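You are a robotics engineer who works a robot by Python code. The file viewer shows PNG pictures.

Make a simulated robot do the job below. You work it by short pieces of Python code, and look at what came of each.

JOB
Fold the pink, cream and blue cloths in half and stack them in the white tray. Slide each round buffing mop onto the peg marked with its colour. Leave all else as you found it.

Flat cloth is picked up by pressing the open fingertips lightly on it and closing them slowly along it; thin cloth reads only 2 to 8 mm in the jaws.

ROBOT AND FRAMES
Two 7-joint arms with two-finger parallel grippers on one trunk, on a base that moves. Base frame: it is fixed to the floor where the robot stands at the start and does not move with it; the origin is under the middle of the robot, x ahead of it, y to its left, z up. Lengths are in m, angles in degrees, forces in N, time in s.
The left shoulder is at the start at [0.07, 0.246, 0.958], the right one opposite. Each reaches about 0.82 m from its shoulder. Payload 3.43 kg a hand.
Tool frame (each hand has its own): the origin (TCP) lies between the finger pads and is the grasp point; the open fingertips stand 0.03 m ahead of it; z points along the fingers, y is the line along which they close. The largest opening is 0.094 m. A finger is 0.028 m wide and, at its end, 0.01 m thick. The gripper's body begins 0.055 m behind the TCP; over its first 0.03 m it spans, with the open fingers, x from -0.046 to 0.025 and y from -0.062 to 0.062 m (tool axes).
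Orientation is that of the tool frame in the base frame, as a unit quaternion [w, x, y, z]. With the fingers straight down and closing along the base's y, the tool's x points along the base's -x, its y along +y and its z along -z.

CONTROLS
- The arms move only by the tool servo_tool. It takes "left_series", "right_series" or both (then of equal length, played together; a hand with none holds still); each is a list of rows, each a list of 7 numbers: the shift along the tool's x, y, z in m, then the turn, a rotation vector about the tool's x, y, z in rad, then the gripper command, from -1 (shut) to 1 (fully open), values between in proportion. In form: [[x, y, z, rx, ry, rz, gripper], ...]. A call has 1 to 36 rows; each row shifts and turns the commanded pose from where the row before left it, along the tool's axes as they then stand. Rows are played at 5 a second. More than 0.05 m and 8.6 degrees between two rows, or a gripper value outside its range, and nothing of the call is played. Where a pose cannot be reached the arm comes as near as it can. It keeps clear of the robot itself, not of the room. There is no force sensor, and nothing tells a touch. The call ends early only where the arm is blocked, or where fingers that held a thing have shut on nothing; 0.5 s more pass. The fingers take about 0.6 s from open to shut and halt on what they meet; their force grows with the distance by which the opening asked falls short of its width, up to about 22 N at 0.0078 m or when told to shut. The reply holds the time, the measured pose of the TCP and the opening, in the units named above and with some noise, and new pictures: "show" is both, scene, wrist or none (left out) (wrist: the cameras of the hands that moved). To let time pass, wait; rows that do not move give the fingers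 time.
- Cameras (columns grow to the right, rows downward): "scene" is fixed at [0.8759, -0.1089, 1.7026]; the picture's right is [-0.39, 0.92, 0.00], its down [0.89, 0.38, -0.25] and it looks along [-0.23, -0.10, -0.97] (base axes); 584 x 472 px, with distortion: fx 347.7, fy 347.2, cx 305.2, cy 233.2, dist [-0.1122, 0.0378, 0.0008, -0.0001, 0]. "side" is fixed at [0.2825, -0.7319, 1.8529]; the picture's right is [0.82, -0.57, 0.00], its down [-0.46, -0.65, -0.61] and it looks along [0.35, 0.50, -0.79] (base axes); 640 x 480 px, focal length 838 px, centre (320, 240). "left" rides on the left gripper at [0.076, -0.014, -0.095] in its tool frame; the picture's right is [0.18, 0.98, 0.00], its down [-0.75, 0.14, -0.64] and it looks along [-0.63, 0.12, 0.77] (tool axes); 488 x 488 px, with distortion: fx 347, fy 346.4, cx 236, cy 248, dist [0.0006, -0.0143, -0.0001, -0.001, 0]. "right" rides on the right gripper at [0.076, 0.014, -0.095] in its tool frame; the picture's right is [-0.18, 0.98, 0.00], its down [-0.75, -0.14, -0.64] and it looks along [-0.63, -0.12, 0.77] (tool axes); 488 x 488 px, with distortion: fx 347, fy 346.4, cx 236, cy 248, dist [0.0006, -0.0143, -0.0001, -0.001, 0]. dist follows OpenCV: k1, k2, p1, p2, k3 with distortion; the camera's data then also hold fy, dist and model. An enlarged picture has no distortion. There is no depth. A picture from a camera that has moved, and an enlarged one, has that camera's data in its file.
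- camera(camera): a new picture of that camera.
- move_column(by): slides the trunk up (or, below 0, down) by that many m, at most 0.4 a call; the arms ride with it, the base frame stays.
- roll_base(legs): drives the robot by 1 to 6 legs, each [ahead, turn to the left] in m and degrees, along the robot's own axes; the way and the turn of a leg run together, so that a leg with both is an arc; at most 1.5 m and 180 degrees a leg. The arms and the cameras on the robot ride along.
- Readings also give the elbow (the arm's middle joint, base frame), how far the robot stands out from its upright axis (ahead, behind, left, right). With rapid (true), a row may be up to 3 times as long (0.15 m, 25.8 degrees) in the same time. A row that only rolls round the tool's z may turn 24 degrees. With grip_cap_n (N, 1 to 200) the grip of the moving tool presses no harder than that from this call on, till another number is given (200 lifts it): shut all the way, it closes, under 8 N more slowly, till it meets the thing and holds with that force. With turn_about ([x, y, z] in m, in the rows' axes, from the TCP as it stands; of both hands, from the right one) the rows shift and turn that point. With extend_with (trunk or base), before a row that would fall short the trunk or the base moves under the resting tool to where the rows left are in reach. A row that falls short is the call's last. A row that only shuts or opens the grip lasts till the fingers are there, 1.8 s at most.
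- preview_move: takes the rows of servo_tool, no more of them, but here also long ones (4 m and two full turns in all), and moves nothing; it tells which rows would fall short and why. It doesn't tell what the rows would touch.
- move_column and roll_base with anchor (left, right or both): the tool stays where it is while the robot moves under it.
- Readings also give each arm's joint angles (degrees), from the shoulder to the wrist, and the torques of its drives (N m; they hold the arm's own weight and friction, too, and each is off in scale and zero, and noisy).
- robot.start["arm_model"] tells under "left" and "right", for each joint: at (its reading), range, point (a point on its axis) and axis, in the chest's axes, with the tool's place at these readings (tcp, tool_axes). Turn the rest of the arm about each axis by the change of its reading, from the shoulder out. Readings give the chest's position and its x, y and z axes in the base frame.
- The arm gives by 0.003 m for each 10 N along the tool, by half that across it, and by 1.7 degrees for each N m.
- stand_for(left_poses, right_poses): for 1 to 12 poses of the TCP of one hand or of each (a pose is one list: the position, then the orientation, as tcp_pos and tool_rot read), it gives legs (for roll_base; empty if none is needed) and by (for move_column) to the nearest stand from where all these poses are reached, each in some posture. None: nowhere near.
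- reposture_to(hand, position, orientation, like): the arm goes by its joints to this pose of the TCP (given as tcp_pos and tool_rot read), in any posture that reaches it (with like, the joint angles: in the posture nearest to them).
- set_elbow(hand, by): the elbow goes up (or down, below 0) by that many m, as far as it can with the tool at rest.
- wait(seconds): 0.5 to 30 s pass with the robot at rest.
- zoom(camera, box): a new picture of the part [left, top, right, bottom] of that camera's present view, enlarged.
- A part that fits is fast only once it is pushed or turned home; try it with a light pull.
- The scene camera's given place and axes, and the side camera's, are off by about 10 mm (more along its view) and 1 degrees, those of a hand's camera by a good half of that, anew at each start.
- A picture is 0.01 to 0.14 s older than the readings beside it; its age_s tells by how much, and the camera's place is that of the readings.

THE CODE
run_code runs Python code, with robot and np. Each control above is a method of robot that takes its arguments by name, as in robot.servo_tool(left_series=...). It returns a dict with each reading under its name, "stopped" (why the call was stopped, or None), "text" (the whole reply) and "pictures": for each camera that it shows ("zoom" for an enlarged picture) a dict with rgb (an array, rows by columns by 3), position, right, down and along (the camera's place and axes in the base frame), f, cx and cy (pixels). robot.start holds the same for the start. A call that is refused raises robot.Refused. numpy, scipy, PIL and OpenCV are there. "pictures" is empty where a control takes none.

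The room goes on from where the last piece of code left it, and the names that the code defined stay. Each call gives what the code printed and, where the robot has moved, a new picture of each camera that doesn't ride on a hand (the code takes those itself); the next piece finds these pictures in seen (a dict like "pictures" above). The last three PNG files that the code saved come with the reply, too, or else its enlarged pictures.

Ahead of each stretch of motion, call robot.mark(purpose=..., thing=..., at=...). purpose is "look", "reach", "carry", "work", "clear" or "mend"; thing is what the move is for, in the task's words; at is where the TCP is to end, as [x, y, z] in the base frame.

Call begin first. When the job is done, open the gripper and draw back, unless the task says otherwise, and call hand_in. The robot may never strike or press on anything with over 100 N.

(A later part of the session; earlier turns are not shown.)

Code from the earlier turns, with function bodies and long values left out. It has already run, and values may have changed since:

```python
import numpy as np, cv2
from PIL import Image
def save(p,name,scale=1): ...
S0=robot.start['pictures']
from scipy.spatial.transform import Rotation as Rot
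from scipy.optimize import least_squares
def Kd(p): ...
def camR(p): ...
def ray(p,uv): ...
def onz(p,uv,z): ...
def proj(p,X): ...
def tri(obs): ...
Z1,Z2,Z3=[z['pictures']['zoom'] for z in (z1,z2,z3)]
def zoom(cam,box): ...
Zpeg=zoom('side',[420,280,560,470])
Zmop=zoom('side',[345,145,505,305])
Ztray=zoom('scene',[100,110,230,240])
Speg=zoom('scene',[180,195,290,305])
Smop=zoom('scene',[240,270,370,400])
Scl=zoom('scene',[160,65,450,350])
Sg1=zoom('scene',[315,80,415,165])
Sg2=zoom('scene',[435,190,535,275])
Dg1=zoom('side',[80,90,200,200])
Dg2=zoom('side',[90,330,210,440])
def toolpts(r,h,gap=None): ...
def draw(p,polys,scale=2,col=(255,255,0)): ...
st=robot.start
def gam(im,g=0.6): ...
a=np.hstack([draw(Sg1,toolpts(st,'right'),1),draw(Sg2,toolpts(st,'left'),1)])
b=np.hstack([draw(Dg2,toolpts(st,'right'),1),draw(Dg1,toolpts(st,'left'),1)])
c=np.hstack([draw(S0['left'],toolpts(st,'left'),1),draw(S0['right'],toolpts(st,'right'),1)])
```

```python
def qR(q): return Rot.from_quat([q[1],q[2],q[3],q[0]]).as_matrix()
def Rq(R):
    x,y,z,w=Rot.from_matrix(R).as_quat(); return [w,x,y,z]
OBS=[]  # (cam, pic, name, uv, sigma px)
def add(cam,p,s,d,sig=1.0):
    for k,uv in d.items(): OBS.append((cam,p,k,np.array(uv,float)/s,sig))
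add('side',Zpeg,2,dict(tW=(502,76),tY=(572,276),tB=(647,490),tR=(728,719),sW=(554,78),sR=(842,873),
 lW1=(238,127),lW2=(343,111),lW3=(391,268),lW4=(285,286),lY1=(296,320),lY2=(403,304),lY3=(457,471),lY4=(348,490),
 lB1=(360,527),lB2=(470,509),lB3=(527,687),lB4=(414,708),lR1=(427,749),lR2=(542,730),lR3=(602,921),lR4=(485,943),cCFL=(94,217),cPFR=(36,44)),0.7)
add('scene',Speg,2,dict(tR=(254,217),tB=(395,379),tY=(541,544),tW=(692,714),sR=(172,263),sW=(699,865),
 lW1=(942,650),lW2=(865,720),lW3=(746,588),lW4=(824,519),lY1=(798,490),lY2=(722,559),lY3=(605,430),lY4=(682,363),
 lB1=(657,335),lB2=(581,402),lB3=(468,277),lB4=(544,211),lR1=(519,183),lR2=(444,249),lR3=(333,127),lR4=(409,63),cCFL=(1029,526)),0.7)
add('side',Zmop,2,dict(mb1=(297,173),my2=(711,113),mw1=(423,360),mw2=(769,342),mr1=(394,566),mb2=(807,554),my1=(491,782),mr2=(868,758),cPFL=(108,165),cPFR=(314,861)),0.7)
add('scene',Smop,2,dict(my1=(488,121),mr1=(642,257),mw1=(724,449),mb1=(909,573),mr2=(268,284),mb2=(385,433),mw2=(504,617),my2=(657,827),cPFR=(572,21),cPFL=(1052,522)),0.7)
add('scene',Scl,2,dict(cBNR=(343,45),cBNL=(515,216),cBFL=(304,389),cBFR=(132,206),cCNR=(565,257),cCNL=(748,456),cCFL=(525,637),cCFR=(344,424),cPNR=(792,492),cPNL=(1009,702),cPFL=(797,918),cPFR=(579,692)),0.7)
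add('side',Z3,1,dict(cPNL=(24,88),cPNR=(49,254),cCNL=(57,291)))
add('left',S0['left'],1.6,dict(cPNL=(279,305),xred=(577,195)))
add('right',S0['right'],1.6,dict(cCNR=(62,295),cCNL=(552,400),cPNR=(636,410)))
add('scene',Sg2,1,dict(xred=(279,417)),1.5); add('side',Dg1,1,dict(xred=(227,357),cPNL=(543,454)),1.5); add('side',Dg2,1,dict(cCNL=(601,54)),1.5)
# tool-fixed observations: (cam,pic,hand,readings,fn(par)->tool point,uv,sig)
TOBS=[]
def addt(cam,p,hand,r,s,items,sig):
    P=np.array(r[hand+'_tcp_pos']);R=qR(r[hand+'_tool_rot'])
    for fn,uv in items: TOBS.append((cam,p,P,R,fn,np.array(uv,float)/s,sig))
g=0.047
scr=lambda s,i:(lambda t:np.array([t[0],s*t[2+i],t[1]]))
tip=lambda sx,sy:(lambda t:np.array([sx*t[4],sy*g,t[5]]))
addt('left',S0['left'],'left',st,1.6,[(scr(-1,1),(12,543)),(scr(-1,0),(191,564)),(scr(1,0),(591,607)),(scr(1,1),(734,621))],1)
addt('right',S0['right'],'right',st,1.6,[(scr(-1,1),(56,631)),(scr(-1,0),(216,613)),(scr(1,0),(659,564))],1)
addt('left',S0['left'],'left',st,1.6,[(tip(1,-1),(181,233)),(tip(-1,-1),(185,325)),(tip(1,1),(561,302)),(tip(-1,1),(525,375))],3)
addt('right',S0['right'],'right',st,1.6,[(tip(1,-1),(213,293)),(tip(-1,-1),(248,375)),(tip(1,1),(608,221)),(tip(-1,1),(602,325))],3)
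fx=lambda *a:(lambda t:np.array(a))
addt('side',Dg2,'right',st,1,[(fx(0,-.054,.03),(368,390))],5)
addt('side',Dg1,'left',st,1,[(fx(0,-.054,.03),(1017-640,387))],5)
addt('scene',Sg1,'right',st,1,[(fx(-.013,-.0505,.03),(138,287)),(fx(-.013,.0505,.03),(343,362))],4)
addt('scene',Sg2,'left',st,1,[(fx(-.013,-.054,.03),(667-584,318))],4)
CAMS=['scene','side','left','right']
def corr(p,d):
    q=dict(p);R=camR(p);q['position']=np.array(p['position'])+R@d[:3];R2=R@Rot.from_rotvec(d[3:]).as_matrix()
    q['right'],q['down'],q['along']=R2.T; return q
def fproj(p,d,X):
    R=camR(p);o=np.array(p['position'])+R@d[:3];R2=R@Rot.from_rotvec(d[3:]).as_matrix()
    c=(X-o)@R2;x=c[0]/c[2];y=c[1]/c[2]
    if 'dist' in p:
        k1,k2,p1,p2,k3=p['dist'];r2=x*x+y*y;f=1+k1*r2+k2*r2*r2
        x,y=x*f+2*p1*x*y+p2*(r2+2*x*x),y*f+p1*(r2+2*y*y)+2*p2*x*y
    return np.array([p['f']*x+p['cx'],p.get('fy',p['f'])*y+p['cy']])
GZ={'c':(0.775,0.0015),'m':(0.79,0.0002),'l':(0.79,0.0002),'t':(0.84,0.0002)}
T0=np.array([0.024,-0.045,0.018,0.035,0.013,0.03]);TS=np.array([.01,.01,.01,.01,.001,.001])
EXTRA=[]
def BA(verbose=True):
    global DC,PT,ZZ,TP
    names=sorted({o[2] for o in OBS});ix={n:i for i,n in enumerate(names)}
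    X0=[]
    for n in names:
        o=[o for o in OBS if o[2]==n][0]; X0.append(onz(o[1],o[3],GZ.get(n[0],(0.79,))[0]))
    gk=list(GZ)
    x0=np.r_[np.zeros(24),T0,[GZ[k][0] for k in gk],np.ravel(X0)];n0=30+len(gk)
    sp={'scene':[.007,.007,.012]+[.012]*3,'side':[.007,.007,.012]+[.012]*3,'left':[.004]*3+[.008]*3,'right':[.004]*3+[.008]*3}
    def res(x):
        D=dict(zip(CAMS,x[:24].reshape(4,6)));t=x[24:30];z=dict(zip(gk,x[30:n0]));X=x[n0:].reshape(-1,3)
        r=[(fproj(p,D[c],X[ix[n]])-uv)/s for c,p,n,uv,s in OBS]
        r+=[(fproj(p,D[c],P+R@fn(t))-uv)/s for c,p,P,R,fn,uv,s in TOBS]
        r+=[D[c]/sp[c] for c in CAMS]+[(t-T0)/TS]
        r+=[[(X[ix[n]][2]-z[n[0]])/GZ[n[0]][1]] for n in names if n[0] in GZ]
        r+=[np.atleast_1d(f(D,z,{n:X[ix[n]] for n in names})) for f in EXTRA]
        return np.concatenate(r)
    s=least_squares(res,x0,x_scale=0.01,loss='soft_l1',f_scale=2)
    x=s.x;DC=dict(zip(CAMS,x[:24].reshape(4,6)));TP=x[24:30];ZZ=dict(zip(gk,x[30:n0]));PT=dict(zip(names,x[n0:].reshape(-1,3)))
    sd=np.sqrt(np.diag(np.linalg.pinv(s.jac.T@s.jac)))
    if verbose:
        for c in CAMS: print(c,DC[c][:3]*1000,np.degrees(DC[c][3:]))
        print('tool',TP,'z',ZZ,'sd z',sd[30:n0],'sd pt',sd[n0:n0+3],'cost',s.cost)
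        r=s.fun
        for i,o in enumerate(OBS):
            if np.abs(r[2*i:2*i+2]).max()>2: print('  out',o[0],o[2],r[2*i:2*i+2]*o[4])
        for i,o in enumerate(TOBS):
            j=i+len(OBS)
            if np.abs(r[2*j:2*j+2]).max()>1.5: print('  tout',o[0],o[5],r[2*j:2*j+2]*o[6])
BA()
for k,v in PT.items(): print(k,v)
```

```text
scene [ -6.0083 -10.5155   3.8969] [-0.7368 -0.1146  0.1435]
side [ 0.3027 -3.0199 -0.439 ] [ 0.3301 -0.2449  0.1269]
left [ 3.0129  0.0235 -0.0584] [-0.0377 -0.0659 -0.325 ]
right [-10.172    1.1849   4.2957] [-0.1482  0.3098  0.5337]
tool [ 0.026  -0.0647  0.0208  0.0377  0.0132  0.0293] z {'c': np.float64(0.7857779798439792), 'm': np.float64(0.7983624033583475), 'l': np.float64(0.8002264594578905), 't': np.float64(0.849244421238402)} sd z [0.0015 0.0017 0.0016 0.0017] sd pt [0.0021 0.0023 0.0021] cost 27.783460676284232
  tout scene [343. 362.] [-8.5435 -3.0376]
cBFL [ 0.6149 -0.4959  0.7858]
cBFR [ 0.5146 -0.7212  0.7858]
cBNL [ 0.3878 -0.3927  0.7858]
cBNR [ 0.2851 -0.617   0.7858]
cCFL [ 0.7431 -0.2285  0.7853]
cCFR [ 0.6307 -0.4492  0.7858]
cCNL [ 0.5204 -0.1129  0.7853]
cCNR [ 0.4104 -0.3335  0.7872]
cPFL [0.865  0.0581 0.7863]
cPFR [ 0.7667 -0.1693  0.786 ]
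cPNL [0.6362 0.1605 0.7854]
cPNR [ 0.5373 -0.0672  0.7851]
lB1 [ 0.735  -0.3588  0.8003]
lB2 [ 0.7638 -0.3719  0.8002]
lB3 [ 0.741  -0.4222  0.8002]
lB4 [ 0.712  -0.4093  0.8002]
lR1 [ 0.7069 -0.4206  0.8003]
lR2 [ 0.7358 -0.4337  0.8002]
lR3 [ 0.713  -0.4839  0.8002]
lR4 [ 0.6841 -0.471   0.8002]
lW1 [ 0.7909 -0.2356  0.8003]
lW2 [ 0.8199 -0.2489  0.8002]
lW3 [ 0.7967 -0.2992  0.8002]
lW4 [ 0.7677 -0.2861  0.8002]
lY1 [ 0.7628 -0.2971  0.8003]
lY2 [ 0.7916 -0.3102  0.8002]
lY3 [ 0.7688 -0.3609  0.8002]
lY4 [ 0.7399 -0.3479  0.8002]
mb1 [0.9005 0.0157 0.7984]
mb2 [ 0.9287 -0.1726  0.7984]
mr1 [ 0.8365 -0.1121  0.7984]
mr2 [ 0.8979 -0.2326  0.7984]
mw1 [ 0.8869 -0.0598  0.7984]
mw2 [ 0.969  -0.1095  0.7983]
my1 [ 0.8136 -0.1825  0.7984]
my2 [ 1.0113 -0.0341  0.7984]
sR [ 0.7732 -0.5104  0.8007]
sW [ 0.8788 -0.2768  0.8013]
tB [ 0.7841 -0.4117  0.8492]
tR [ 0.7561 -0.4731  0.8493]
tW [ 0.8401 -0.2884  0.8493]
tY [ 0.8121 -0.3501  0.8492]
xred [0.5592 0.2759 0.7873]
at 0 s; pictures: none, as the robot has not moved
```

```python
C=lambda cam,p:corr(p,DC[cam])
tv=PT['tW']-PT['tR'];tv[2]=0;tv/=np.linalg.norm(tv);nv=np.array([tv[1],-tv[0],0]);Zv=np.array([0,0,1.])
TH=np.degrees(np.arctan2(nv[1],nv[0]));print('heading',TH)
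RT=np.array([nv,tv,Zv]).T
toT=lambda X:np.array(X)@RT
toB=lambda X:np.array(X)@RT.T
for k,v in PT.items():
    if k[0] in 'cmts': print(k,toT(v))
zt=0.783
sc=lambda p,uv,z,s=2:toT(onz(C('scene',p),np.array(uv)/s,z))
sd_=lambda p,uv,z,s=2:toT(onz(C('side',p),np.array(uv)/s,z))
print('table near',sc(Scl,(1058,706),zt),sc(Scl,(348,12),zt))
print('table far',sc(Smop,(0,252),zt),sc(Smop,(595,948),zt),sd_(Zmop,(800,8),zt),sd_(Zpeg,(1085,950),zt))
# tray rim: left end outer edge seen in both cameras
for z in (0.80,0.81,0.82,0.83):
    print(z,'side',sd_(Zpeg,(730,958),z),sd_(Zpeg,(1010,906),z),'scene',sc(Ztray,(660,851),z),sc(Ztray,(960,608),z))
print('tray bottom outer left',sc(Ztray,(680,875),zt),sc(Ztray,(985,622),zt))
# top view
def top(cam,p,z,n0,n1,t0,t1,res=0.001):
    q=C(cam,p);ns=np.arange(n1,n0,-res);ts=np.arange(t1,t0,-res)
    N,T=np.meshgrid(ns,ts,indexing='ij');X=toB(np.stack([N,T,np.full_like(N,z)],-1).reshape(-1,3))
    uv=proj(q,X).reshape(N.shape+(2,)).astype(np.float32)-0.5
    im=cv2.remap(p['rgb'],uv[...,0],uv[...,1],cv2.INTER_CUBIC)
    step=0.05 if n1-n0>0.2 else 0.01
    for n in np.arange(np.ceil(n0/step)*step,n1,step):
        y=int(round((n1-n)/res));cv2.line(im,(0,y),(8,y),(255,255,0),1);cv2.putText(im,'%.2f'%n,(10,y+4),0,0.4,(255,255,0),1)
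    for t in np.arange(np.ceil(t0/step)*step,t1,step):
        x=int(round((t1-t)/res));cv2.line(im,(x,0),(x,8),(255,255,0),1);cv2.putText(im,'%.2f'%t,(x-16,20),0,0.35,(255,255,0),1)
    return im
Sall=zoom('scene',[90,50,470,430])
save(gam(top('scene',Sall,0.786,0.42,1.08,-0.55,0.52),0.8),'a.png')
```

```text
heading -24.445859323019366
cBFL [ 0.765  -0.197   0.7858]
cBFR [ 0.767  -0.4436  0.7858]
cBNL [ 0.5156 -0.197   0.7858]
cBNR [ 0.5149 -0.4437  0.7858]
cCFL [0.771  0.0995 0.7853]
cCFR [ 0.76   -0.1479  0.7858]
cCNL [0.5205 0.1126 0.7853]
cCNR [ 0.5116 -0.1338  0.7872]
cPFL [0.7634 0.4109 0.7863]
cPFR [0.7681 0.1632 0.786 ]
cPNL [0.5128 0.4094 0.7854]
cPNR [0.5169 0.1612 0.7851]
mb1 [0.8133 0.387  0.7984]
mb2 [0.9169 0.2272 0.7984]
mr1 [0.8079 0.2442 0.7984]
mr2 [0.9136 0.1598 0.7984]
mw1 [0.8322 0.3126 0.7984]
mw2 [0.9275 0.3013 0.7983]
my1 [0.8162 0.1705 0.7984]
my2 [0.9348 0.3874 0.7984]
sR [ 0.9152 -0.1447  0.8007]
sW [0.9146 0.1117 0.8013]
tB [ 0.8842 -0.0503  0.8492]
tR [ 0.8841 -0.1178  0.8493]
tW [0.8841 0.0851 0.8493]
tY [0.8842 0.0173 0.8492]
table near [0.486  0.4391 0.783 ] [ 0.4867 -0.471   0.783 ]
table far [0.9798 0.0827 0.783 ] [0.9786 0.4036 0.783 ] [0.9774 0.4369 0.783 ] [ 0.9769 -0.1704  0.783 ]
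0.8 side [ 0.8789 -0.1613  0.8   ] [ 0.9555 -0.1613  0.8   ] scene [ 0.9453 -0.1705  0.8   ] [ 0.7971 -0.1691  0.8   ]
0.81 side [ 0.8759 -0.165   0.81  ] [ 0.9517 -0.1649  0.81  ] scene [ 0.9442 -0.1658  0.81  ] [ 0.7976 -0.1644  0.81  ]
0.82 side [ 0.8729 -0.1686  0.82  ] [ 0.948  -0.1686  0.82  ] scene [ 0.943  -0.1611  0.82  ] [ 0.798  -0.1597  0.82  ]
0.83 side [ 0.8699 -0.1723  0.83  ] [ 0.9442 -0.1723  0.83  ] scene [ 0.9418 -0.1565  0.83  ] [ 0.7985 -0.1551  0.83  ]
tray bottom outer left [ 0.9475 -0.1653  0.783 ] [ 0.7927 -0.1655  0.783 ]
at 0 s; pictures: a.png
```

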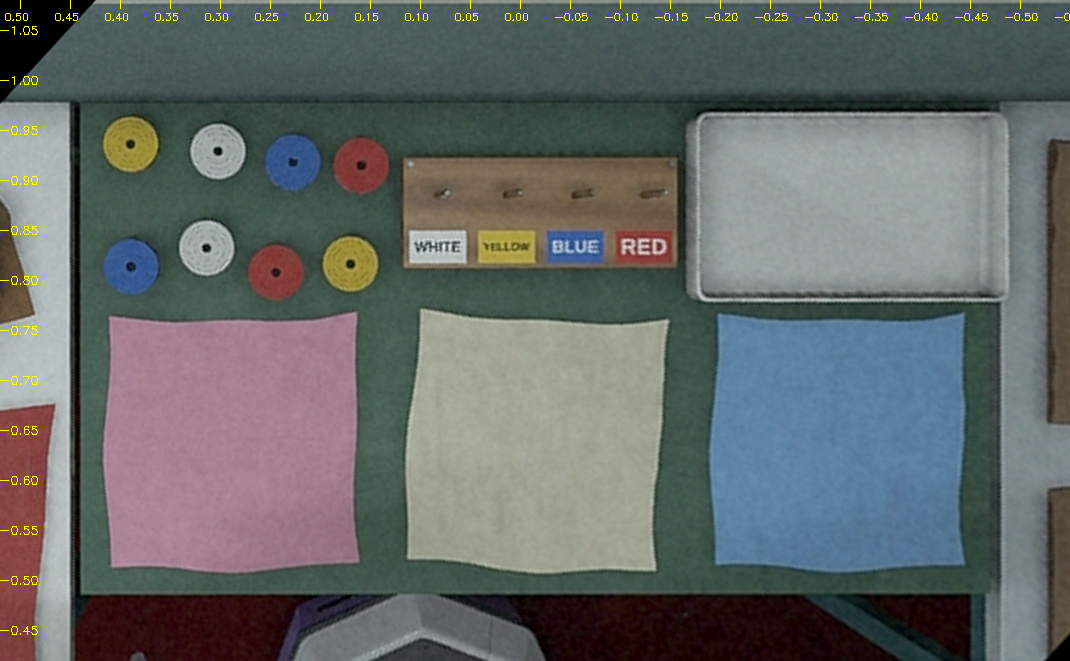

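```python
# wall band edge
def edgepts(p,rows,x0,x1):
    g=cv2.GaussianBlur(p['rgb'].astype(float).mean(2),(0,0),1.2);o=[]
    for r in rows:
        d=np.abs(np.gradient(g[r]));i=x0+np.argmax(d[x0:x1]);o.append((i+.5,r+.5))
    return o
e1=edgepts(S0['side'],[10,60,120,180],500,636);e2=edgepts(S0['scene'],[200,250,300,350,400,450],30,0+330)
print(e1,e2)
def nzline(cam,p,uv):
    o,v=ray(C(cam,p),uv);o=toT(o);v=toT(v);return o[[0,2]],v[[0,2]]
for a in e1[:3]:
  for b in [(0,78),(150,268),(311,470)]:
    o1,v1=nzline('side',S0['side'],a);o2,v2=nzline('scene',S0['scene'],b)
    s=np.linalg.solve(np.c_[v1,-v2],o2-o1);print(o1+s[0]*v1)
print('cams',toT(C('scene',S0['scene'])['position']),toT(C('side',S0['side'])['position']))
W1=zoom('side',[400,90,500,170]);W2=zoom('scene',[280,380,360,450]);W3=zoom('scene',[0,0,160,170])
save(gam(W1['rgb']),'a.png',1.5);save(gam(W2['rgb']),'b.png',1.5);save(gam(W3['rgb']),'c.png',1.5)
```

```text
[(np.float64(509.5), 10.5), (np.float64(536.5), 60.5), (np.float64(568.5), 120.5), (np.float64(599.5), 180.5)] [(np.float64(141.5), 200.5), (np.float64(282.5), 250.5), (np.float64(170.5), 300.5), (np.float64(284.5), 350.5), (np.float64(253.5), 400.5), (np.float64(296.5), 450.5)]
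[0.9829 1.1495]
[0.9706 1.17  ]
[0.987  1.1426]
[0.9822 1.1521]
[0.97   1.1725]
[0.9863 1.1453]
[0.9818 1.1535]
[0.9697 1.1738]
[0.9859 1.1467]
cams [0.8393 0.2511 1.7014] [ 0.5607 -0.5473  1.8551]
at 0 s; pictures: a.png, b.png, c.png
```

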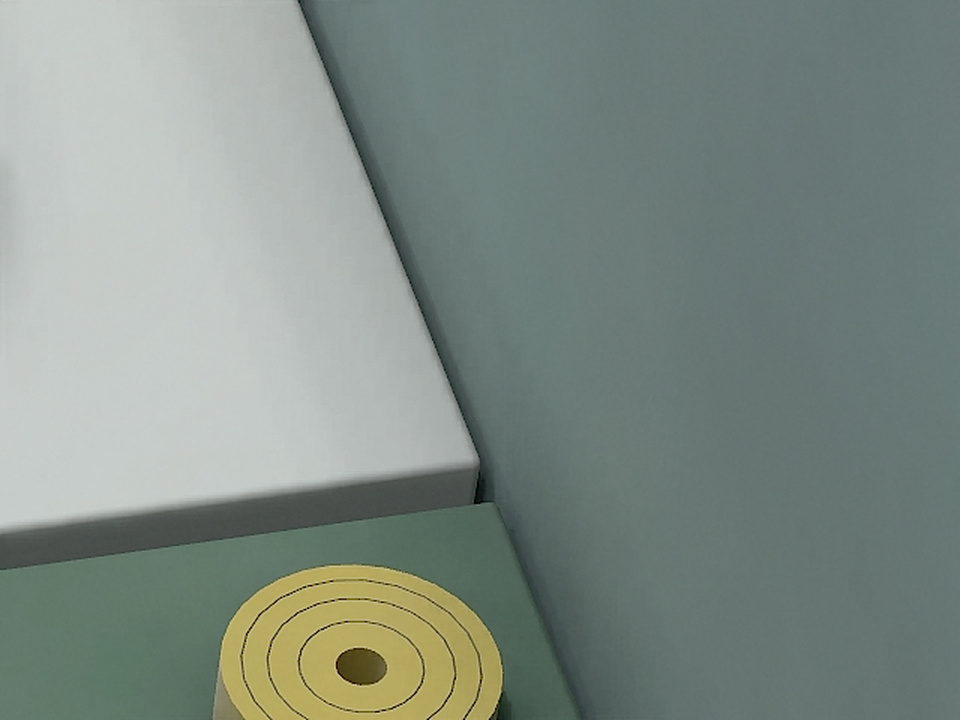

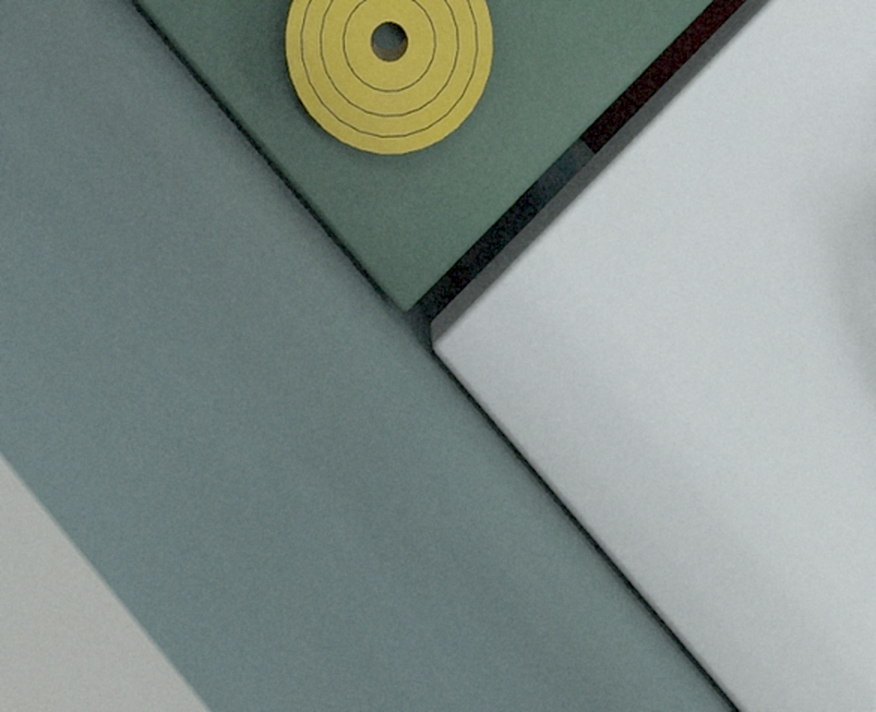

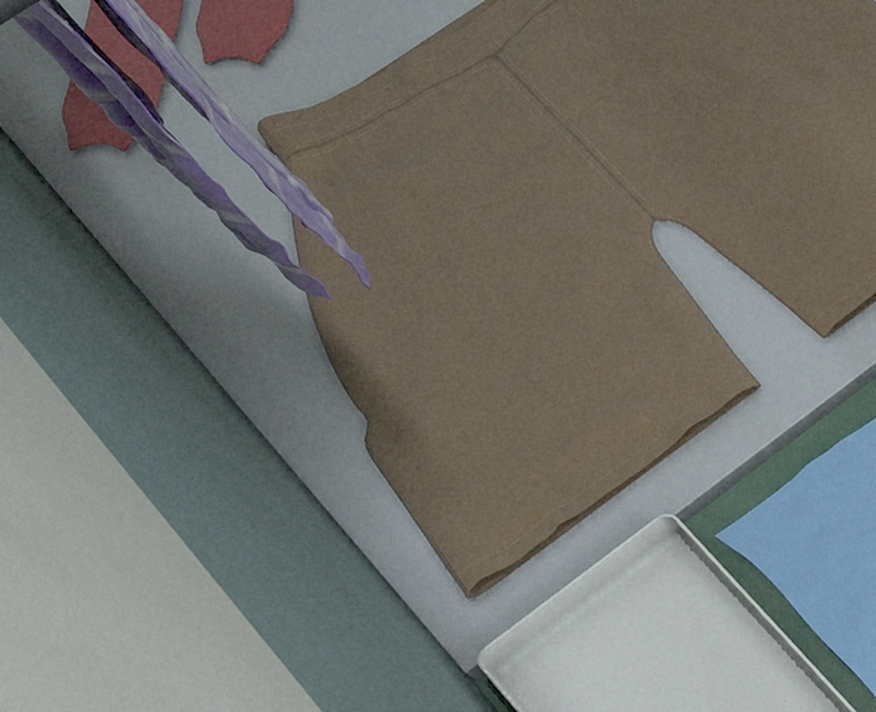

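```python
for z in (0.9,1.0,1.1,1.2,1.3): print('towel',z,sc(W3,(370,288),z,1.5),sc(W3,(330,297),z,1.5),sc(W3,(20,20),z,1.5))
AM=st['arm_model']
def rodr(a,th):
    a=np.array(a)/np.linalg.norm(a);K=np.array([[0,-a[2],a[1]],[a[2],0,-a[0]],[-a[1],a[0],0]]);return np.eye(3)+np.sin(th)*K+(1-np.cos(th))*K@K
def fk(h,q):
    m=AM[h];R=np.eye(3);t=np.zeros(3);pts=[];ax=[]
    for i in range(7):
        p=np.array(m['point'][i]);pts.append(R@p+t);ax.append(R@np.array(m['axis'][i]))
        Ri=rodr(m['axis'][i],np.radians(q[i]-m['at'][i]));t=R@(p-Ri@p)+t;R=R@Ri
    return R@np.array(m['tcp'])+t,R@np.array(m['tool_axes']).T,np.array(pts),np.array(ax)
print(fk('left',AM['left']['at'])[:2])
def ik(h,P,R,q0=None,it=60):
    m=AM[h];lo,hi=np.array(m['range']).T;q=np.array(m['at'] if q0 is None else q0,float);mid=(lo+hi)/2;hw=(hi-lo)/2
    for k in range(it):
        p,Rr,pts,ax=fk(h,q)
        e=np.r_[P-p,0.3*Rot.from_matrix(R@Rr.T).as_rotvec()]
        J=np.vstack([np.cross(ax,p-pts).T,0.3*ax.T])
        Ji=J.T@np.linalg.inv(J@J.T+1e-4*np.eye(6))
        u=(q-mid)/hw;gq=-0.3*u**5
        dq=Ji@e+((np.eye(7)-Ji@J)@gq if k<it-8 else 0)
        dq*=min(1,0.3/max(1e-9,np.abs(dq).max()))
        q=np.clip(q+np.degrees(dq),lo,hi)
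    p,Rr,pts,ax=fk(h,q)
    err=np.linalg.norm(P-p)+0.3*np.linalg.norm(Rot.from_matrix(R@Rr.T).as_rotvec())
    return q,err,np.minimum(q-lo,hi-q),pts
Rz=lambda d:rodr([0,0,1],np.radians(d))
Ry=lambda d:rodr([0,1,0],np.radians(d))
Rx=lambda d:rodr([1,0,0],np.radians(d))
DOWN=np.diag([-1.,1,-1])
def ori(yaw,tilt=0): # table frame; yaw of the tool's -x from n; tilt: fingers lean toward the wall
    return Ry(-tilt)@Rz(yaw)@DOWN
def check(h,stand,zc,P,R,q0=None):
    Rb=Rz(stand[2]);Pc=Rb.T@(np.array(P)-np.array([stand[0],stand[1],zc]));return ik(h,Pc,Rb.T@R,q0)
def show(stand,zc,items):
    for nm,h,P,R in items:
        q,e,mg,pts=check(h,stand,zc,P,R);el=Rz(stand[2])@pts[3]+np.array([stand[0],stand[1],zc])
        print('%-10s %-5s err %.3f marg %5.1f'%(nm,h,e,mg.min()),np.round(q),np.round(el,2))
def two(nm,n,t,z,tilt): return [(nm,'left',(n,t+.105,z),ori(-90,tilt)),(nm,'right',(n,t-.105,z),ori(90,tilt))]
for stand in [(0.28,-0.1,-12),(0.28,-0.05,-17),(0.28,0.0,-22),(0.28,-0.15,-8)]:
    print(stand);show(stand,0.958,two('cream',.64,-.017,.812,0)+two('creamup',.64,-.017,.96,10)+two('blue',.64,-.32,.812,0)+two('tray0',.925,-.317,.95,30)+two('tray1',.815,-.317,.825,30))
for stand in [(0.28,-0.1,25),(0.28,-0.05,20),(0.28,0.0,15),(0.15,0.06,15)]:
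    print(stand);show(stand,0.958,two('pink',.64,.287,.812,0)+two('pinkup',.64,.287,.96,10))
```

```text
towel 0.9 [ 0.8379 -0.6884  0.9   ] [ 0.8635 -0.7017  0.9   ] [ 0.8998 -1.0762  0.9   ]
towel 1.0 [ 0.838  -0.5712  1.    ] [ 0.8605 -0.5828  1.    ] [ 0.8922 -0.9106  1.    ]
towel 1.1 [ 0.8382 -0.4539  1.1   ] [ 0.8574 -0.4639  1.1   ] [ 0.8847 -0.745   1.1   ]
towel 1.2 [ 0.8384 -0.3367  1.2   ] [ 0.8544 -0.345   1.2   ] [ 0.8771 -0.5793  1.2   ]
towel 1.3 [ 0.8386 -0.2195  1.3   ] [ 0.8514 -0.2262  1.3   ] [ 0.8696 -0.4137  1.3   ]
(array([ 0.5696,  0.1936, -0.0396]), array([[-1.    ,  0.0004,  0.002 ],
       [ 0.0004,  1.    , -0.0006],
       [-0.002 , -0.0006, -1.    ]]))
(0.28, -0.1, -12)
cream      left  err 0.116 marg   0.0 [170.  55.   5. 144. -41. -79.  -5.] [0.51 0.35 1.12]
cream      right err 0.000 marg  33.7 [117.  11.  75. 108. -41. -88.  14.] [ 0.55 -0.43  1.08]
creamup    left  err 0.000 marg   6.3 [ 137.   78.   85.  138.  -11. -136.   35.] [0.52 0.39 1.02]
creamup    right err 0.000 marg  36.9 [ 132.   14.   85.  104.  -28. -101.   17.] [ 0.5  -0.44  1.15]
blue       left  err 0.000 marg  35.0 [121.  12.  70. 107. -39. -84.  31.] [0.65 0.11 1.1 ]
blue       right err 0.000 marg  21.1 [ 121.   65.   64.  123.  -46. -103.  -15.] [ 0.37 -0.63  1.02]
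tray0      left  err 0.000 marg  27.0 [123.   4.  64.  60. -52. -89.   0.] [0.64 0.07 1.1 ]
tray0      right err 0.000 marg  51.6 [117.  29.  71.  65. -55. -80. -44.] [ 0.51 -0.52  1.07]
tray1      left  err 0.000 marg  34.0 [120.  11.  63.  95. -69. -82.  28.] [0.66 0.1  1.09]
tray1      right err 0.000 marg  39.2 [113.  52.  67. 105. -79. -70. -26.] [ 0.44 -0.6   1.03]
(0.28, -0.05, -17)
cream      left  err 0.033 marg   0.0 [ 126.   81.   64.  144.  -43. -111.   28.] [0.56 0.42 0.99]
cream      right err 0.000 marg  34.8 [117.  14.  74. 109. -41. -88.   7.] [ 0.51 -0.42  1.08]
creamup    left  err 0.000 marg   5.1 [ 138.   74.   85.  139.  -11. -133.   44.] [0.57 0.4  1.04]
creamup    right err 0.000 marg  37.9 [ 131.   18.   85.  106.  -28. -101.   10.] [ 0.46 -0.43  1.14]
blue       left  err 0.000 marg  31.9 [120.   9.  70. 102. -38. -85.  34.] [0.67 0.11 1.09]
blue       right err 0.000 marg  28.9 [ 121.   61.   62.  115.  -46. -101.  -26.] [ 0.34 -0.58  1.03]
tray0      left  err 0.000 marg  25.0 [122.   2.  63.  56. -50. -91.   3.] [0.66 0.08 1.1 ]
tray0      right err 0.000 marg  44.2 [114.  21.  71.  51. -50. -79. -56.] [ 0.5  -0.46  1.06]
tray1      left  err 0.000 marg  31.7 [119.   9.  63.  90. -67. -85.  31.] [0.67 0.11 1.09]
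tray1      right err 0.000 marg  47.5 [112.  48.  68.  96. -75. -66. -38.] [ 0.41 -0.55  1.03]
(0.28, 0.0, -22)
cream      left  err 0.036 marg   0.0 [ 126.   76.   65.  144.  -43. -107.   36.] [0.62 0.42 1.  ]
cream      right err 0.000 marg  34.9 [117.  16.  73. 109. -41. -88.  -0.] [ 0.47 -0.4   1.08]
creamup    left  err 0.000 marg   5.3 [ 138.   69.   85.  139.  -11. -130.   50.] [0.62 0.41 1.05]
creamup    right err 0.000 marg  37.7 [ 131.   21.   84.  106.  -29. -100.    3.] [ 0.42 -0.4   1.14]
blue       left  err 0.000 marg  29.0 [118.   6.  70.  95. -37. -86.  37.] [0.68 0.11 1.09]
blue       right err 0.000 marg  38.3 [120.  56.  61. 106. -45. -99. -37.] [ 0.32 -0.53  1.04]
tray0      left  err 0.000 marg  22.5 [120.  -0.  62.  49. -49. -93.   5.] [0.66 0.08 1.09]
tray0      right err 0.000 marg  24.2 [109.   8.  72.  26. -42. -83. -71.] [ 0.51 -0.37  1.04]
tray1      left  err 0.000 marg  29.4 [118.   6.  63.  84. -65. -87.  33.] [0.68 0.11 1.08]
tray1      right err 0.000 marg  57.9 [109.  42.  68.  86. -69. -64. -50.] [ 0.4  -0.5   1.03]
(0.28, -0.15, -8)
cream      left  err 0.124 marg   0.0 [170.   1.  -9. 143.  10. -45. -78.] [0.46 0.08 1.24]
cream      right err 0.000 marg  29.1 [116.   6.  76. 104. -40. -89.  20.] [ 0.58 -0.44  1.08]
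creamup    left  err 0.474 marg   0.0 [170.  -1.  -8. 140.  21. -91. -61.] [0.46 0.07 1.24]
creamup    right err 0.000 marg  31.7 [ 132.    9.   86.  100.  -27. -102.   23.] [ 0.53 -0.45  1.15]
blue       left  err 0.000 marg  31.2 [123.  16.  69. 113. -40. -83.  28.] [0.63 0.11 1.1 ]
blue       right err 0.000 marg  15.9 [ 122.   65.   65.  128.  -46. -103.   -6.] [ 0.41 -0.67  1.02]
tray0      left  err 0.000 marg  29.9 [124.   7.  64.  65. -52. -86.  -3.] [0.63 0.06 1.11]
tray0      right err 0.000 marg  51.2 [119.  32.  71.  73. -58. -81. -35.] [ 0.53 -0.56  1.08]
tray1      left  err 0.000 marg  37.4 [122.  14.  62. 100. -71. -79.  25.] [0.64 0.1  1.1 ]
tray1      right err 0.000 marg  33.7 [114.  53.  67. 110. -81. -74. -16.] [ 0.47 -0.64  1.03]
(0.28, -0.1, 25)
pink       left  err 0.000 marg  41.1 [129.  48.  45.  94. -39. -90. -55.] [0.31 0.41 1.07]
pink       right err 0.000 marg  21.6 [112.  -1.  74.  81. -37. -94.  39.] [ 0.68 -0.15  1.06]
pinkup     left  err 0.000 marg  37.3 [ 133.   55.   65.   92.  -32. -110.  -46.] [0.28 0.42 1.08]
pinkup     right err 0.000 marg  18.7 [ 130.   -4.   77.   73.  -23. -109.   43.] [ 0.63 -0.15  1.14]
(0.28, -0.05, 20)
pink       left  err 0.000 marg  38.0 [130.  58.  49. 106. -43. -95. -42.] [0.32 0.47 1.05]
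pink       right err 0.000 marg  24.4 [114.   1.  74.  89. -38. -92.  38.] [ 0.68 -0.15  1.07]
pinkup     left  err 0.000 marg  37.3 [ 133.   62.   70.  103.  -32. -115.  -32.] [0.29 0.48 1.06]
pinkup     right err 0.000 marg  22.8 [ 131.   -0.   79.   82.  -24. -107.   42.] [ 0.63 -0.15  1.14]
(0.28, 0.0, 15)
pink       left  err 0.000 marg  28.3 [ 129.   65.   54.  116.  -45. -100.  -29.] [0.34 0.53 1.03]
pink       right err 0.000 marg  27.4 [115.   4.  74.  96. -39. -90.  36.] [ 0.67 -0.14  1.07]
pinkup     left  err 0.000 marg  31.7 [ 133.   68.   74.  112.  -30. -120.  -19.] [0.32 0.53 1.04]
pinkup     right err 0.000 marg  26.8 [ 132.    4.   81.   90.  -25. -106.   40.] [ 0.62 -0.15  1.15]
(0.15, 0.06, 15)
pink       left  err 0.000 marg  43.5 [127.  30.  45.  87. -31. -84. -43.] [0.34 0.5  1.1 ]
pink       right err 0.000 marg  37.1 [115.  14.  66.  86. -37. -91.  15.] [ 0.55 -0.13  1.07]
pinkup     left  err 0.000 marg  37.6 [ 132.   38.   62.   86.  -31. -101.  -32.] [0.3  0.52 1.11]
pinkup     right err 0.000 marg  36.4 [ 130.   13.   71.   83.  -28. -105.   21.] [ 0.51 -0.14  1.14]
at 0 s; pictures: none, as the robot has not moved
```

```python
W4=zoom('scene',[0,0,100,90]);save(gam(W4['rgb'],0.55),'a.png',2)
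W5=zoom('scene',[250,0,584,230]);save(gam(W5['rgb'],0.5),'b.png',2)
save(gam(S0['side']['rgb'],0.6),'c.png',1.6)
```

```text
at 0 s; pictures: a.png, b.png, c.png
```

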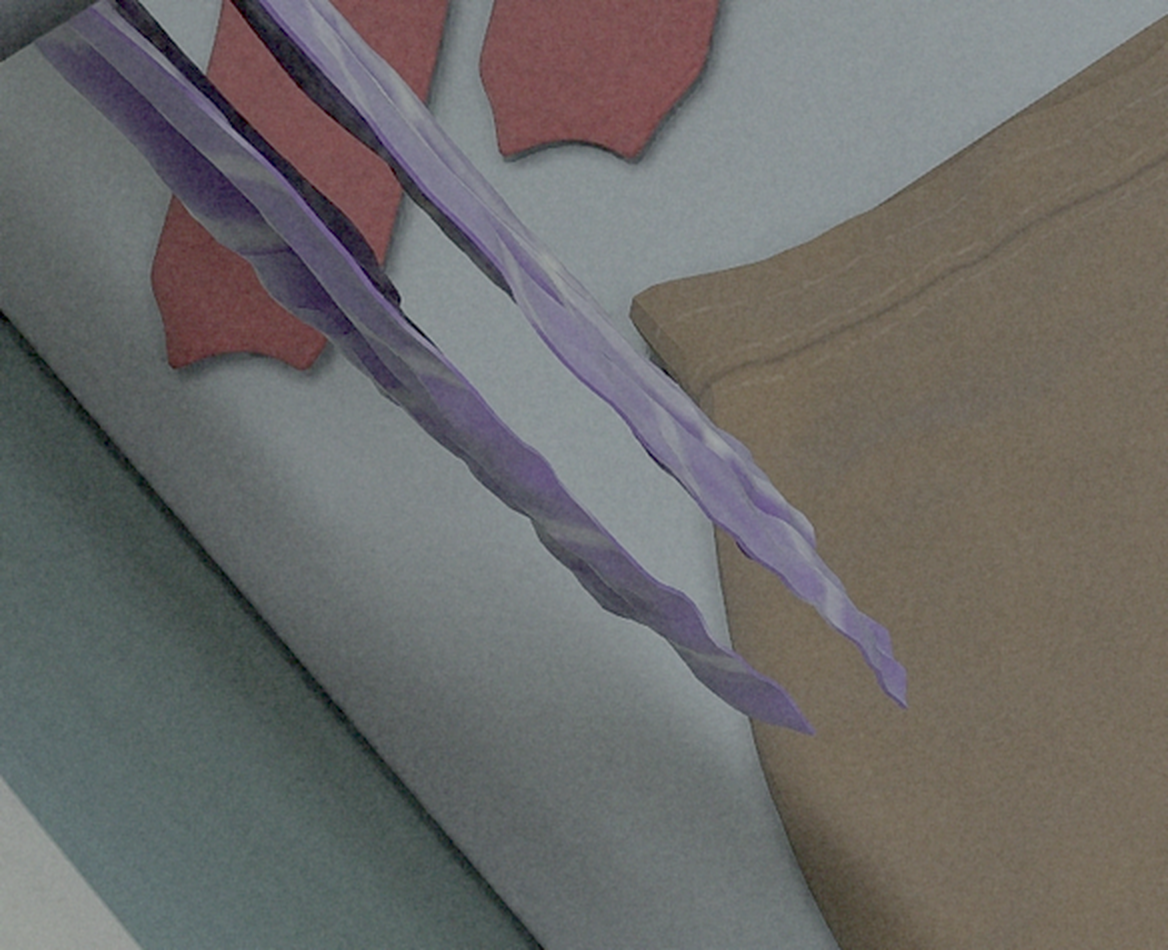

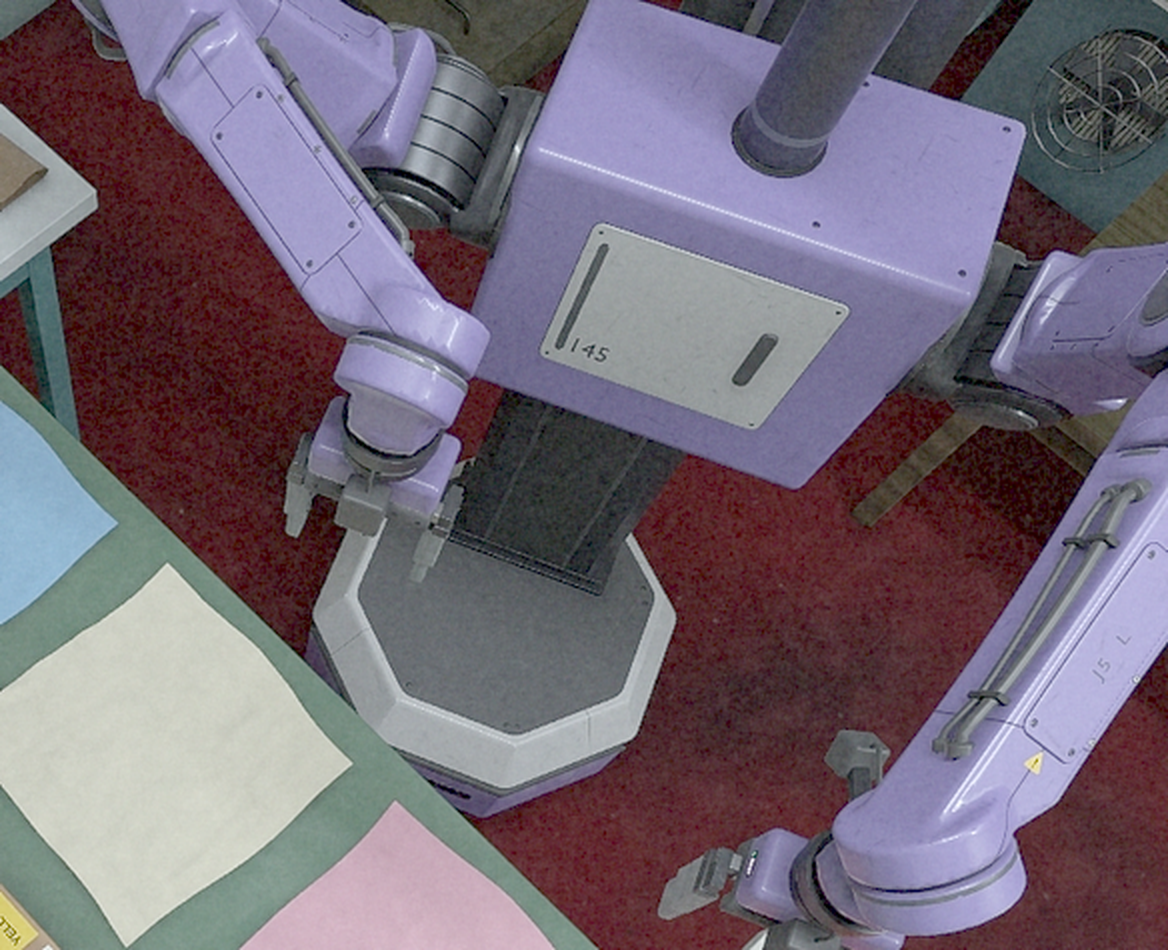

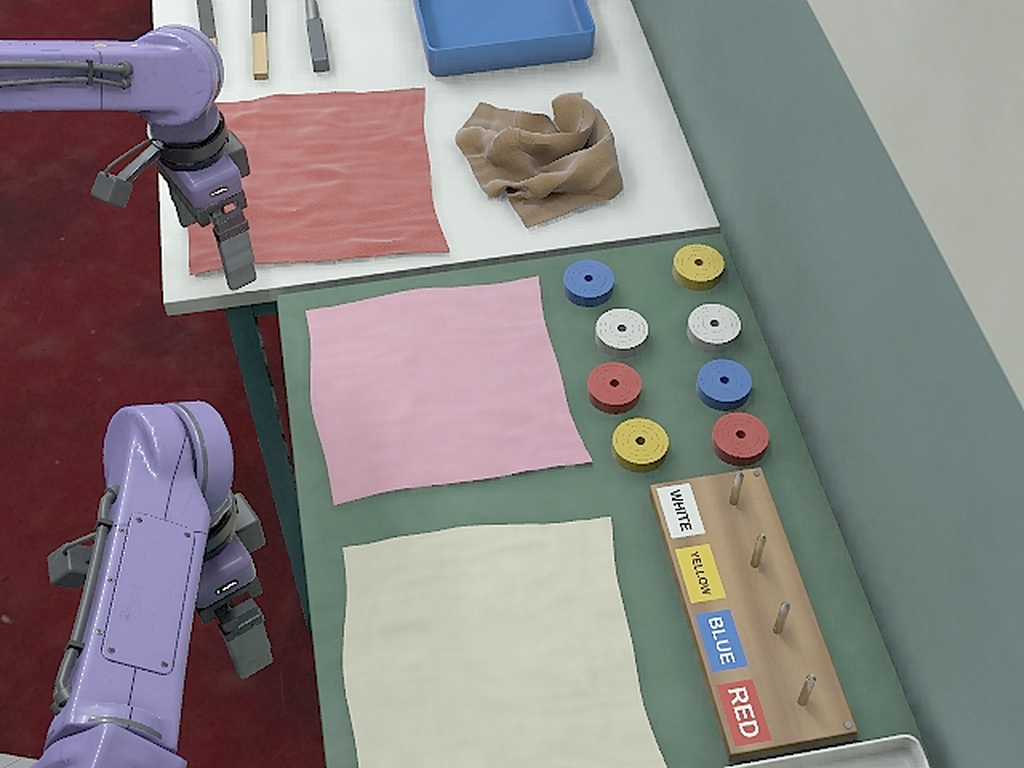

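```python
q=C('scene',W5)
f=lambda x:np.r_[proj(q,[x[0],-x[1],x[2]])[0]-np.array([533,150])/2,proj(q,[x[0],x[1],x[2]])[0]-np.array([974,298])/2,proj(q,[x[0],x[1],x[3]])[0]-np.array([797,490])/2]
s=least_squares(f,[.15,.16,1.1,.8]);print('chest',s.x,s.fun)
print('base',onz(q,(484/2,815/2),0.05),onz(q,(515/2,735/2),0.3),onz(q,(600/2,592/2),0.3))
for stand in [(0.26,-0.08,-14),(0.24,-0.1,-12),(0.26,-0.04,-16)]:
    print(stand);show(stand,0.958,two('blue',.64,-.32,.812,0)+two('blueup',.64,-.32,.96,20)+two('tray0',.925,-.317,.95,30)+two('tray1',.815,-.317,.825,30))
for stand in [(0.26,-0.08,22),(0.24,-0.1,22)]:
    print(stand);show(stand,0.958,two('pink',.64,.287,.812,0)+two('pinkup',.64,.287,.96,10))
for stand in [(0.26,-0.08,3),(0.24,-0.1,-12),(0.24,-0.1,-5)]:
    print(stand);show(stand,0.958,two('cream',.64,-.017,.812,0)+two('creamup',.64,-.017,.96,10))
```

```text
chest [0.1336 0.1607 1.0398 0.8058] [-0.0884  0.265   0.2613 -0.0915 -0.228  -0.2116]
base [0.2421 0.1069 0.05  ] [0.2166 0.074  0.3   ] [-0.0248  0.1137  0.3   ]
(0.26, -0.08, -14)
blue       left  err 0.000 marg  33.9 [121.  11.  69. 102. -38. -85.  29.] [0.64 0.11 1.1 ]
blue       right err 0.000 marg  28.5 [ 121.   60.   62.  116.  -45. -101.  -22.] [ 0.36 -0.6   1.03]
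blueup     left  err 0.000 marg  34.6 [ 134.   12.   81.  102.  -34. -105.   43.] [0.6  0.12 1.16]
blueup     right err 0.000 marg  24.3 [ 128.   68.   80.  120.  -42. -109.  -16.] [ 0.31 -0.61  1.04]
tray0      left  err 0.000 marg  23.7 [120.   1.  63.  52. -50. -89.  -3.] [0.63 0.06 1.09]
tray0      right err 0.000 marg  43.8 [114.  21.  71.  51. -51. -80. -53.] [ 0.5  -0.47  1.06]
tray1      left  err 0.000 marg  32.5 [119.  10.  62.  89. -68. -81.  26.] [0.65 0.1  1.09]
tray1      right err 0.000 marg  47.5 [112.  47.  67.  96. -76. -67. -33.] [ 0.42 -0.57  1.03]
(0.24, -0.1, -12)
blue       left  err 0.000 marg  34.9 [121.  12.  67. 101. -37. -84.  24.] [0.61 0.11 1.1 ]
blue       right err 0.000 marg  30.0 [ 121.   58.   62.  114.  -45. -100.  -20.] [ 0.36 -0.61  1.04]
blueup     left  err 0.000 marg  36.5 [ 133.   14.   80.  101.  -36. -104.   38.] [0.58 0.12 1.15]
blueup     right err 0.000 marg  25.5 [ 129.   65.   79.  118.  -43. -108.  -14.] [ 0.32 -0.63  1.05]
tray0      left  err 0.000 marg  21.1 [118.  -2.  62.  44. -49. -88.  -9.] [0.61 0.04 1.08]
tray0      right err 0.000 marg  41.2 [113.  18.  70.  46. -50. -80. -53.] [ 0.5  -0.47  1.06]
tray1      left  err 0.000 marg  32.6 [119.  10.  61.  87. -68. -79.  21.] [0.62 0.09 1.08]
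tray1      right err 0.000 marg  49.6 [112.  45.  67.  94. -76. -67. -31.] [ 0.43 -0.58  1.03]
(0.26, -0.04, -16)
blue       left  err 0.000 marg  29.3 [118.   6.  70.  95. -37. -86.  31.] [0.65 0.11 1.09]
blue       right err 0.000 marg  33.1 [ 121.   60.   62.  111.  -45. -101.  -29.] [ 0.34 -0.57  1.03]
blueup     left  err 0.000 marg  29.0 [ 133.    6.   80.   95.  -34. -106.   43.] [0.6  0.12 1.15]
blueup     right err 0.000 marg  28.7 [ 128.   68.   79.  115.  -43. -108.  -24.] [ 0.29 -0.57  1.04]
tray0      left  err 0.000 marg  18.0 [117.  -5.  64.  42. -50. -92.  -3.] [0.63 0.06 1.08]
tray0      right err 0.000 marg  39.3 [112.  18.  71.  41. -47. -81. -61.] [ 0.5  -0.43  1.06]
tray1      left  err 0.000 marg  28.5 [116.   6.  64.  83. -67. -84.  27.] [0.65 0.11 1.08]
tray1      right err 0.000 marg  52.4 [111.  47.  67.  92. -73. -66. -41.] [ 0.41 -0.54  1.03]
(0.26, -0.08, 22)
pink       left  err 0.000 marg  40.5 [129.  49.  45.  96. -39. -90. -52.] [0.31 0.43 1.07]
pink       right err 0.000 marg  21.8 [112.  -1.  73.  80. -37. -94.  35.] [ 0.66 -0.15  1.06]
pinkup     left  err 0.000 marg  37.2 [ 133.   56.   65.   93.  -33. -110.  -42.] [0.28 0.44 1.07]
pinkup     right err 0.000 marg  19.3 [ 129.   -4.   77.   74.  -23. -109.   39.] [ 0.61 -0.15  1.14]
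(0.24, -0.1, 22)
pink       left  err 0.000 marg  41.2 [129.  45.  42.  88. -36. -88. -58.] [0.31 0.4  1.08]
pink       right err 0.000 marg  18.1 [110.  -5.  74.  71. -36. -96.  32.] [ 0.63 -0.15  1.05]
pinkup     left  err 0.000 marg  36.9 [ 133.   52.   61.   86.  -32. -108.  -48.] [0.28 0.41 1.08]
pinkup     right err 0.000 marg  14.9 [ 127.   -8.   76.   64.  -23. -110.   35.] [ 0.58 -0.15  1.12]
(0.26, -0.08, 3)
cream      left  err 0.000 marg  17.5 [127.  48.  60. 126. -44. -90.   3.] [0.48 0.38 1.07]
cream      right err 0.000 marg  23.0 [120.  33.  70. 121. -43. -89.  20.] [ 0.58 -0.44  1.08]
creamup    left  err 0.000 marg  21.8 [ 134.   51.   79.  122.  -27. -112.   13.] [0.46 0.38 1.1 ]
creamup    right err 0.000 marg  27.7 [ 133.   34.   81.  116.  -27. -107.   26.] [ 0.54 -0.45  1.13]
(0.24, -0.1, -12)
cream      left  err 0.000 marg   6.9 [ 133.   79.   55.  137.  -45. -109.   12.] [0.48 0.39 1.  ]
cream      right err 0.000 marg  31.3 [116.   8.  74.  99. -40. -89.   8.] [ 0.51 -0.42  1.08]
creamup    left  err 0.000 marg  12.7 [ 136.   76.   81.  131.  -18. -133.   28.] [0.49 0.38 1.03]
creamup    right err 0.000 marg  34.1 [ 131.   11.   82.   96.  -28. -101.   12.] [ 0.47 -0.43  1.14]
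(0.24, -0.1, -5)
cream      left  err 0.000 marg  13.2 [ 128.   65.   59.  131.  -45. -100.    6.] [0.48 0.38 1.04]
cream      right err 0.000 marg  37.5 [118.  17.  71. 107. -41. -88.  13.] [ 0.54 -0.43  1.08]
creamup    left  err 0.000 marg  18.0 [ 135.   65.   78.  126.  -25. -122.   18.] [0.46 0.38 1.06]
creamup    right err 0.000 marg  38.5 [ 132.   19.   81.  103.  -28. -103.   17.] [ 0.5  -0.44  1.14]
at 0 s; pictures: none, as the robot has not moved
```

```python
LAST=dict(st)
def upd(r):
    for k,v in r.items():
        if k not in('pictures','text'): LAST[k]=v
    if r.get('stopped'): print('STOPPED:',r['stopped'])
    return r
def cur(h): return toT(LAST[h+'_tcp_pos']),RT.T@qR(LAST[h+'_tool_rot'])
def stand():
    c=toT(LAST['chest position']);ax=toT(LAST['chest axes'][0]);return c[0],c[1],np.degrees(np.arctan2(ax[1],ax[0])),c[2]
def status():
    print('t',LAST['clock'],'stand',np.array(stand()))
    for h in('left','right'):
        P,R=cur(h);print(h,P,'z-axis',R[:,2].round(3),'yaw %.1f'%np.degrees(np.arctan2(-R[1,0],-R[0,0])),'gap',LAST[h+'_finger_gap'],LAST[h+'_joint angles'],LAST[h+'_joint torques'])
def mark(purpose,thing,P): robot.mark(purpose=purpose,thing=thing,at=[float(a) for a in toB(P)])
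def legs_end(s,legs):
    x,y,h=s[0],s[1],np.radians(s[2])
    for d,a in legs:
        a=np.radians(a);c=d*np.sinc(a/2/np.pi);x+=c*np.cos(h+a/2);y+=c*np.sin(h+a/2);h+=a
    return np.array([x,y,np.degrees(h)])
s0=stand();goal=np.array([0.26,-0.05,18])
mk=lambda x:[[0.04,x[0]],[x[1],0],[0.04,x[2]]]
sol=least_squares(lambda x:(legs_end(s0,mk(x))-goal)*[100,100,1],[-35,.19,30]).x
legs=[[round(float(a),3),round(float(b),1)] for a,b in mk(sol)];print(s0,legs)
mark('reach','pink cloth',(0.64,0.392,0.815))
r=upd(robot.roll_base(legs=legs));print(r['text']);status()
```

```text
(np.float64(9.10352721926684e-05), np.float64(4.138332051451136e-05), np.float64(24.445859323019366), np.float64(0.958)) [[0.04, -40.8], [0.189, 0.0], [0.04, 34.4]]
clock: 5.3
left_tcp_pos: [0.8023, -0.0232, 0.9187]
left_tool_rot: [0.001, 0.055, 0.998, 0.0]
left_finger_gap: 0.0939
left_joint angles: [148.3, 0.6, 9.2, 77.7, 18.7, -84.2, 33.7]
left_joint torques: [14.09, 1.7, 0.4, -6.91, 0.08, -0.3, -0.05]
left_elbow: [0.488, 0.063, 1.189]
right_tcp_pos: [0.5787, -0.3699, 0.9184]
right_tool_rot: [0.0, 0.053, 0.999, 0.0]
right_finger_gap: 0.0939
right_joint angles: [152.5, 47.2, 50.3, 122.1, -21.3, -98.1, 87.1]
right_joint torques: [7.85, -1.47, 6.26, -5.24, 0.01, 0.04, -0.04]
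right_elbow: [0.351, -0.614, 1.139]
trunk travel left (down, up): [-0.538, 0.302]
robot x, y, heading: [0.2166, -0.1537, -6.4]
stands out: [0.63, 0.27, 0.31, 0.52]
chest position: [0.2151, -0.1539, 0.958]
chest axes: [[0.994, -0.1091, 0.0002], [0.1091, 0.994, 0.0006], [-0.0002, -0.0005, 1.0]]
t 5.3 stand [ 0.2595 -0.0511 18.1822  0.958 ]
left [0.74   0.3109 0.9187] z-axis [ 0.002  0.001 -1.   ] yaw 18.1 gap 0.0939 [148.3, 0.6, 9.2, 77.7, 18.7, -84.2, 33.7] [14.09, 1.7, 0.4, -6.91, 0.08, -0.3, -0.05]
right [ 0.6799 -0.0973  0.9184] z-axis [ 0.  0. -1.] yaw 18.4 gap 0.0939 [152.5, 47.2, 50.3, 122.1, -21.3, -98.1, 87.1] [7.85, -1.47, 6.26, -5.24, 0.01, 0.04, -0.04]
at 5 s; pictures: scene, side
```

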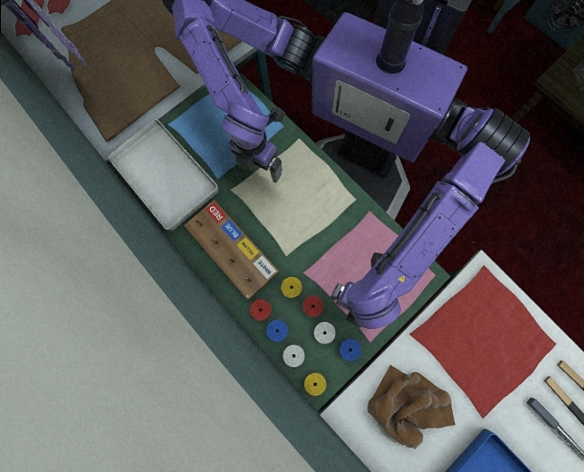

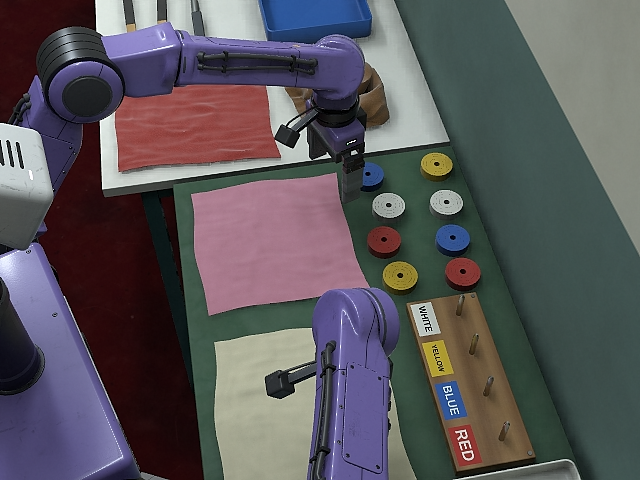

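```python
def cam(c):
    r=robot.camera(camera=c)
    return r['pictures'][c]
rr=robot.camera(camera='left');print([k for k in rr])
L1=cam('left');R1=cam('right')
def overlay(camn,p,s=2,names=None):
    q=C(camn,p);im=np.array(Image.fromarray(p['rgb']).resize((p['rgb'].shape[1]*s,p['rgb'].shape[0]*s),Image.LANCZOS))
    for k,X in PT.items():
        if names and k not in names: continue
        if (X-q['position'])@q['along']<0.02: continue
        uv=fproj(p,DC[camn],X)*s
        if 0<uv[0]<im.shape[1] and 0<uv[1]<im.shape[0]:
            u=(int(round(uv[0]-.5)),int(round(uv[1]-.5)));cv2.drawMarker(im,u,(0,255,255),cv2.MARKER_CROSS,9,1);cv2.putText(im,k,(u[0]+6,u[1]-4),0,0.4,(0,255,255),1)
    return im
save(overlay('left',L1),'a.png');save(overlay('right',R1),'b.png')
```

```text
['stopped', 'text', 'taken', 'pictures']
at 5 s; pictures: a.png, b.png
```

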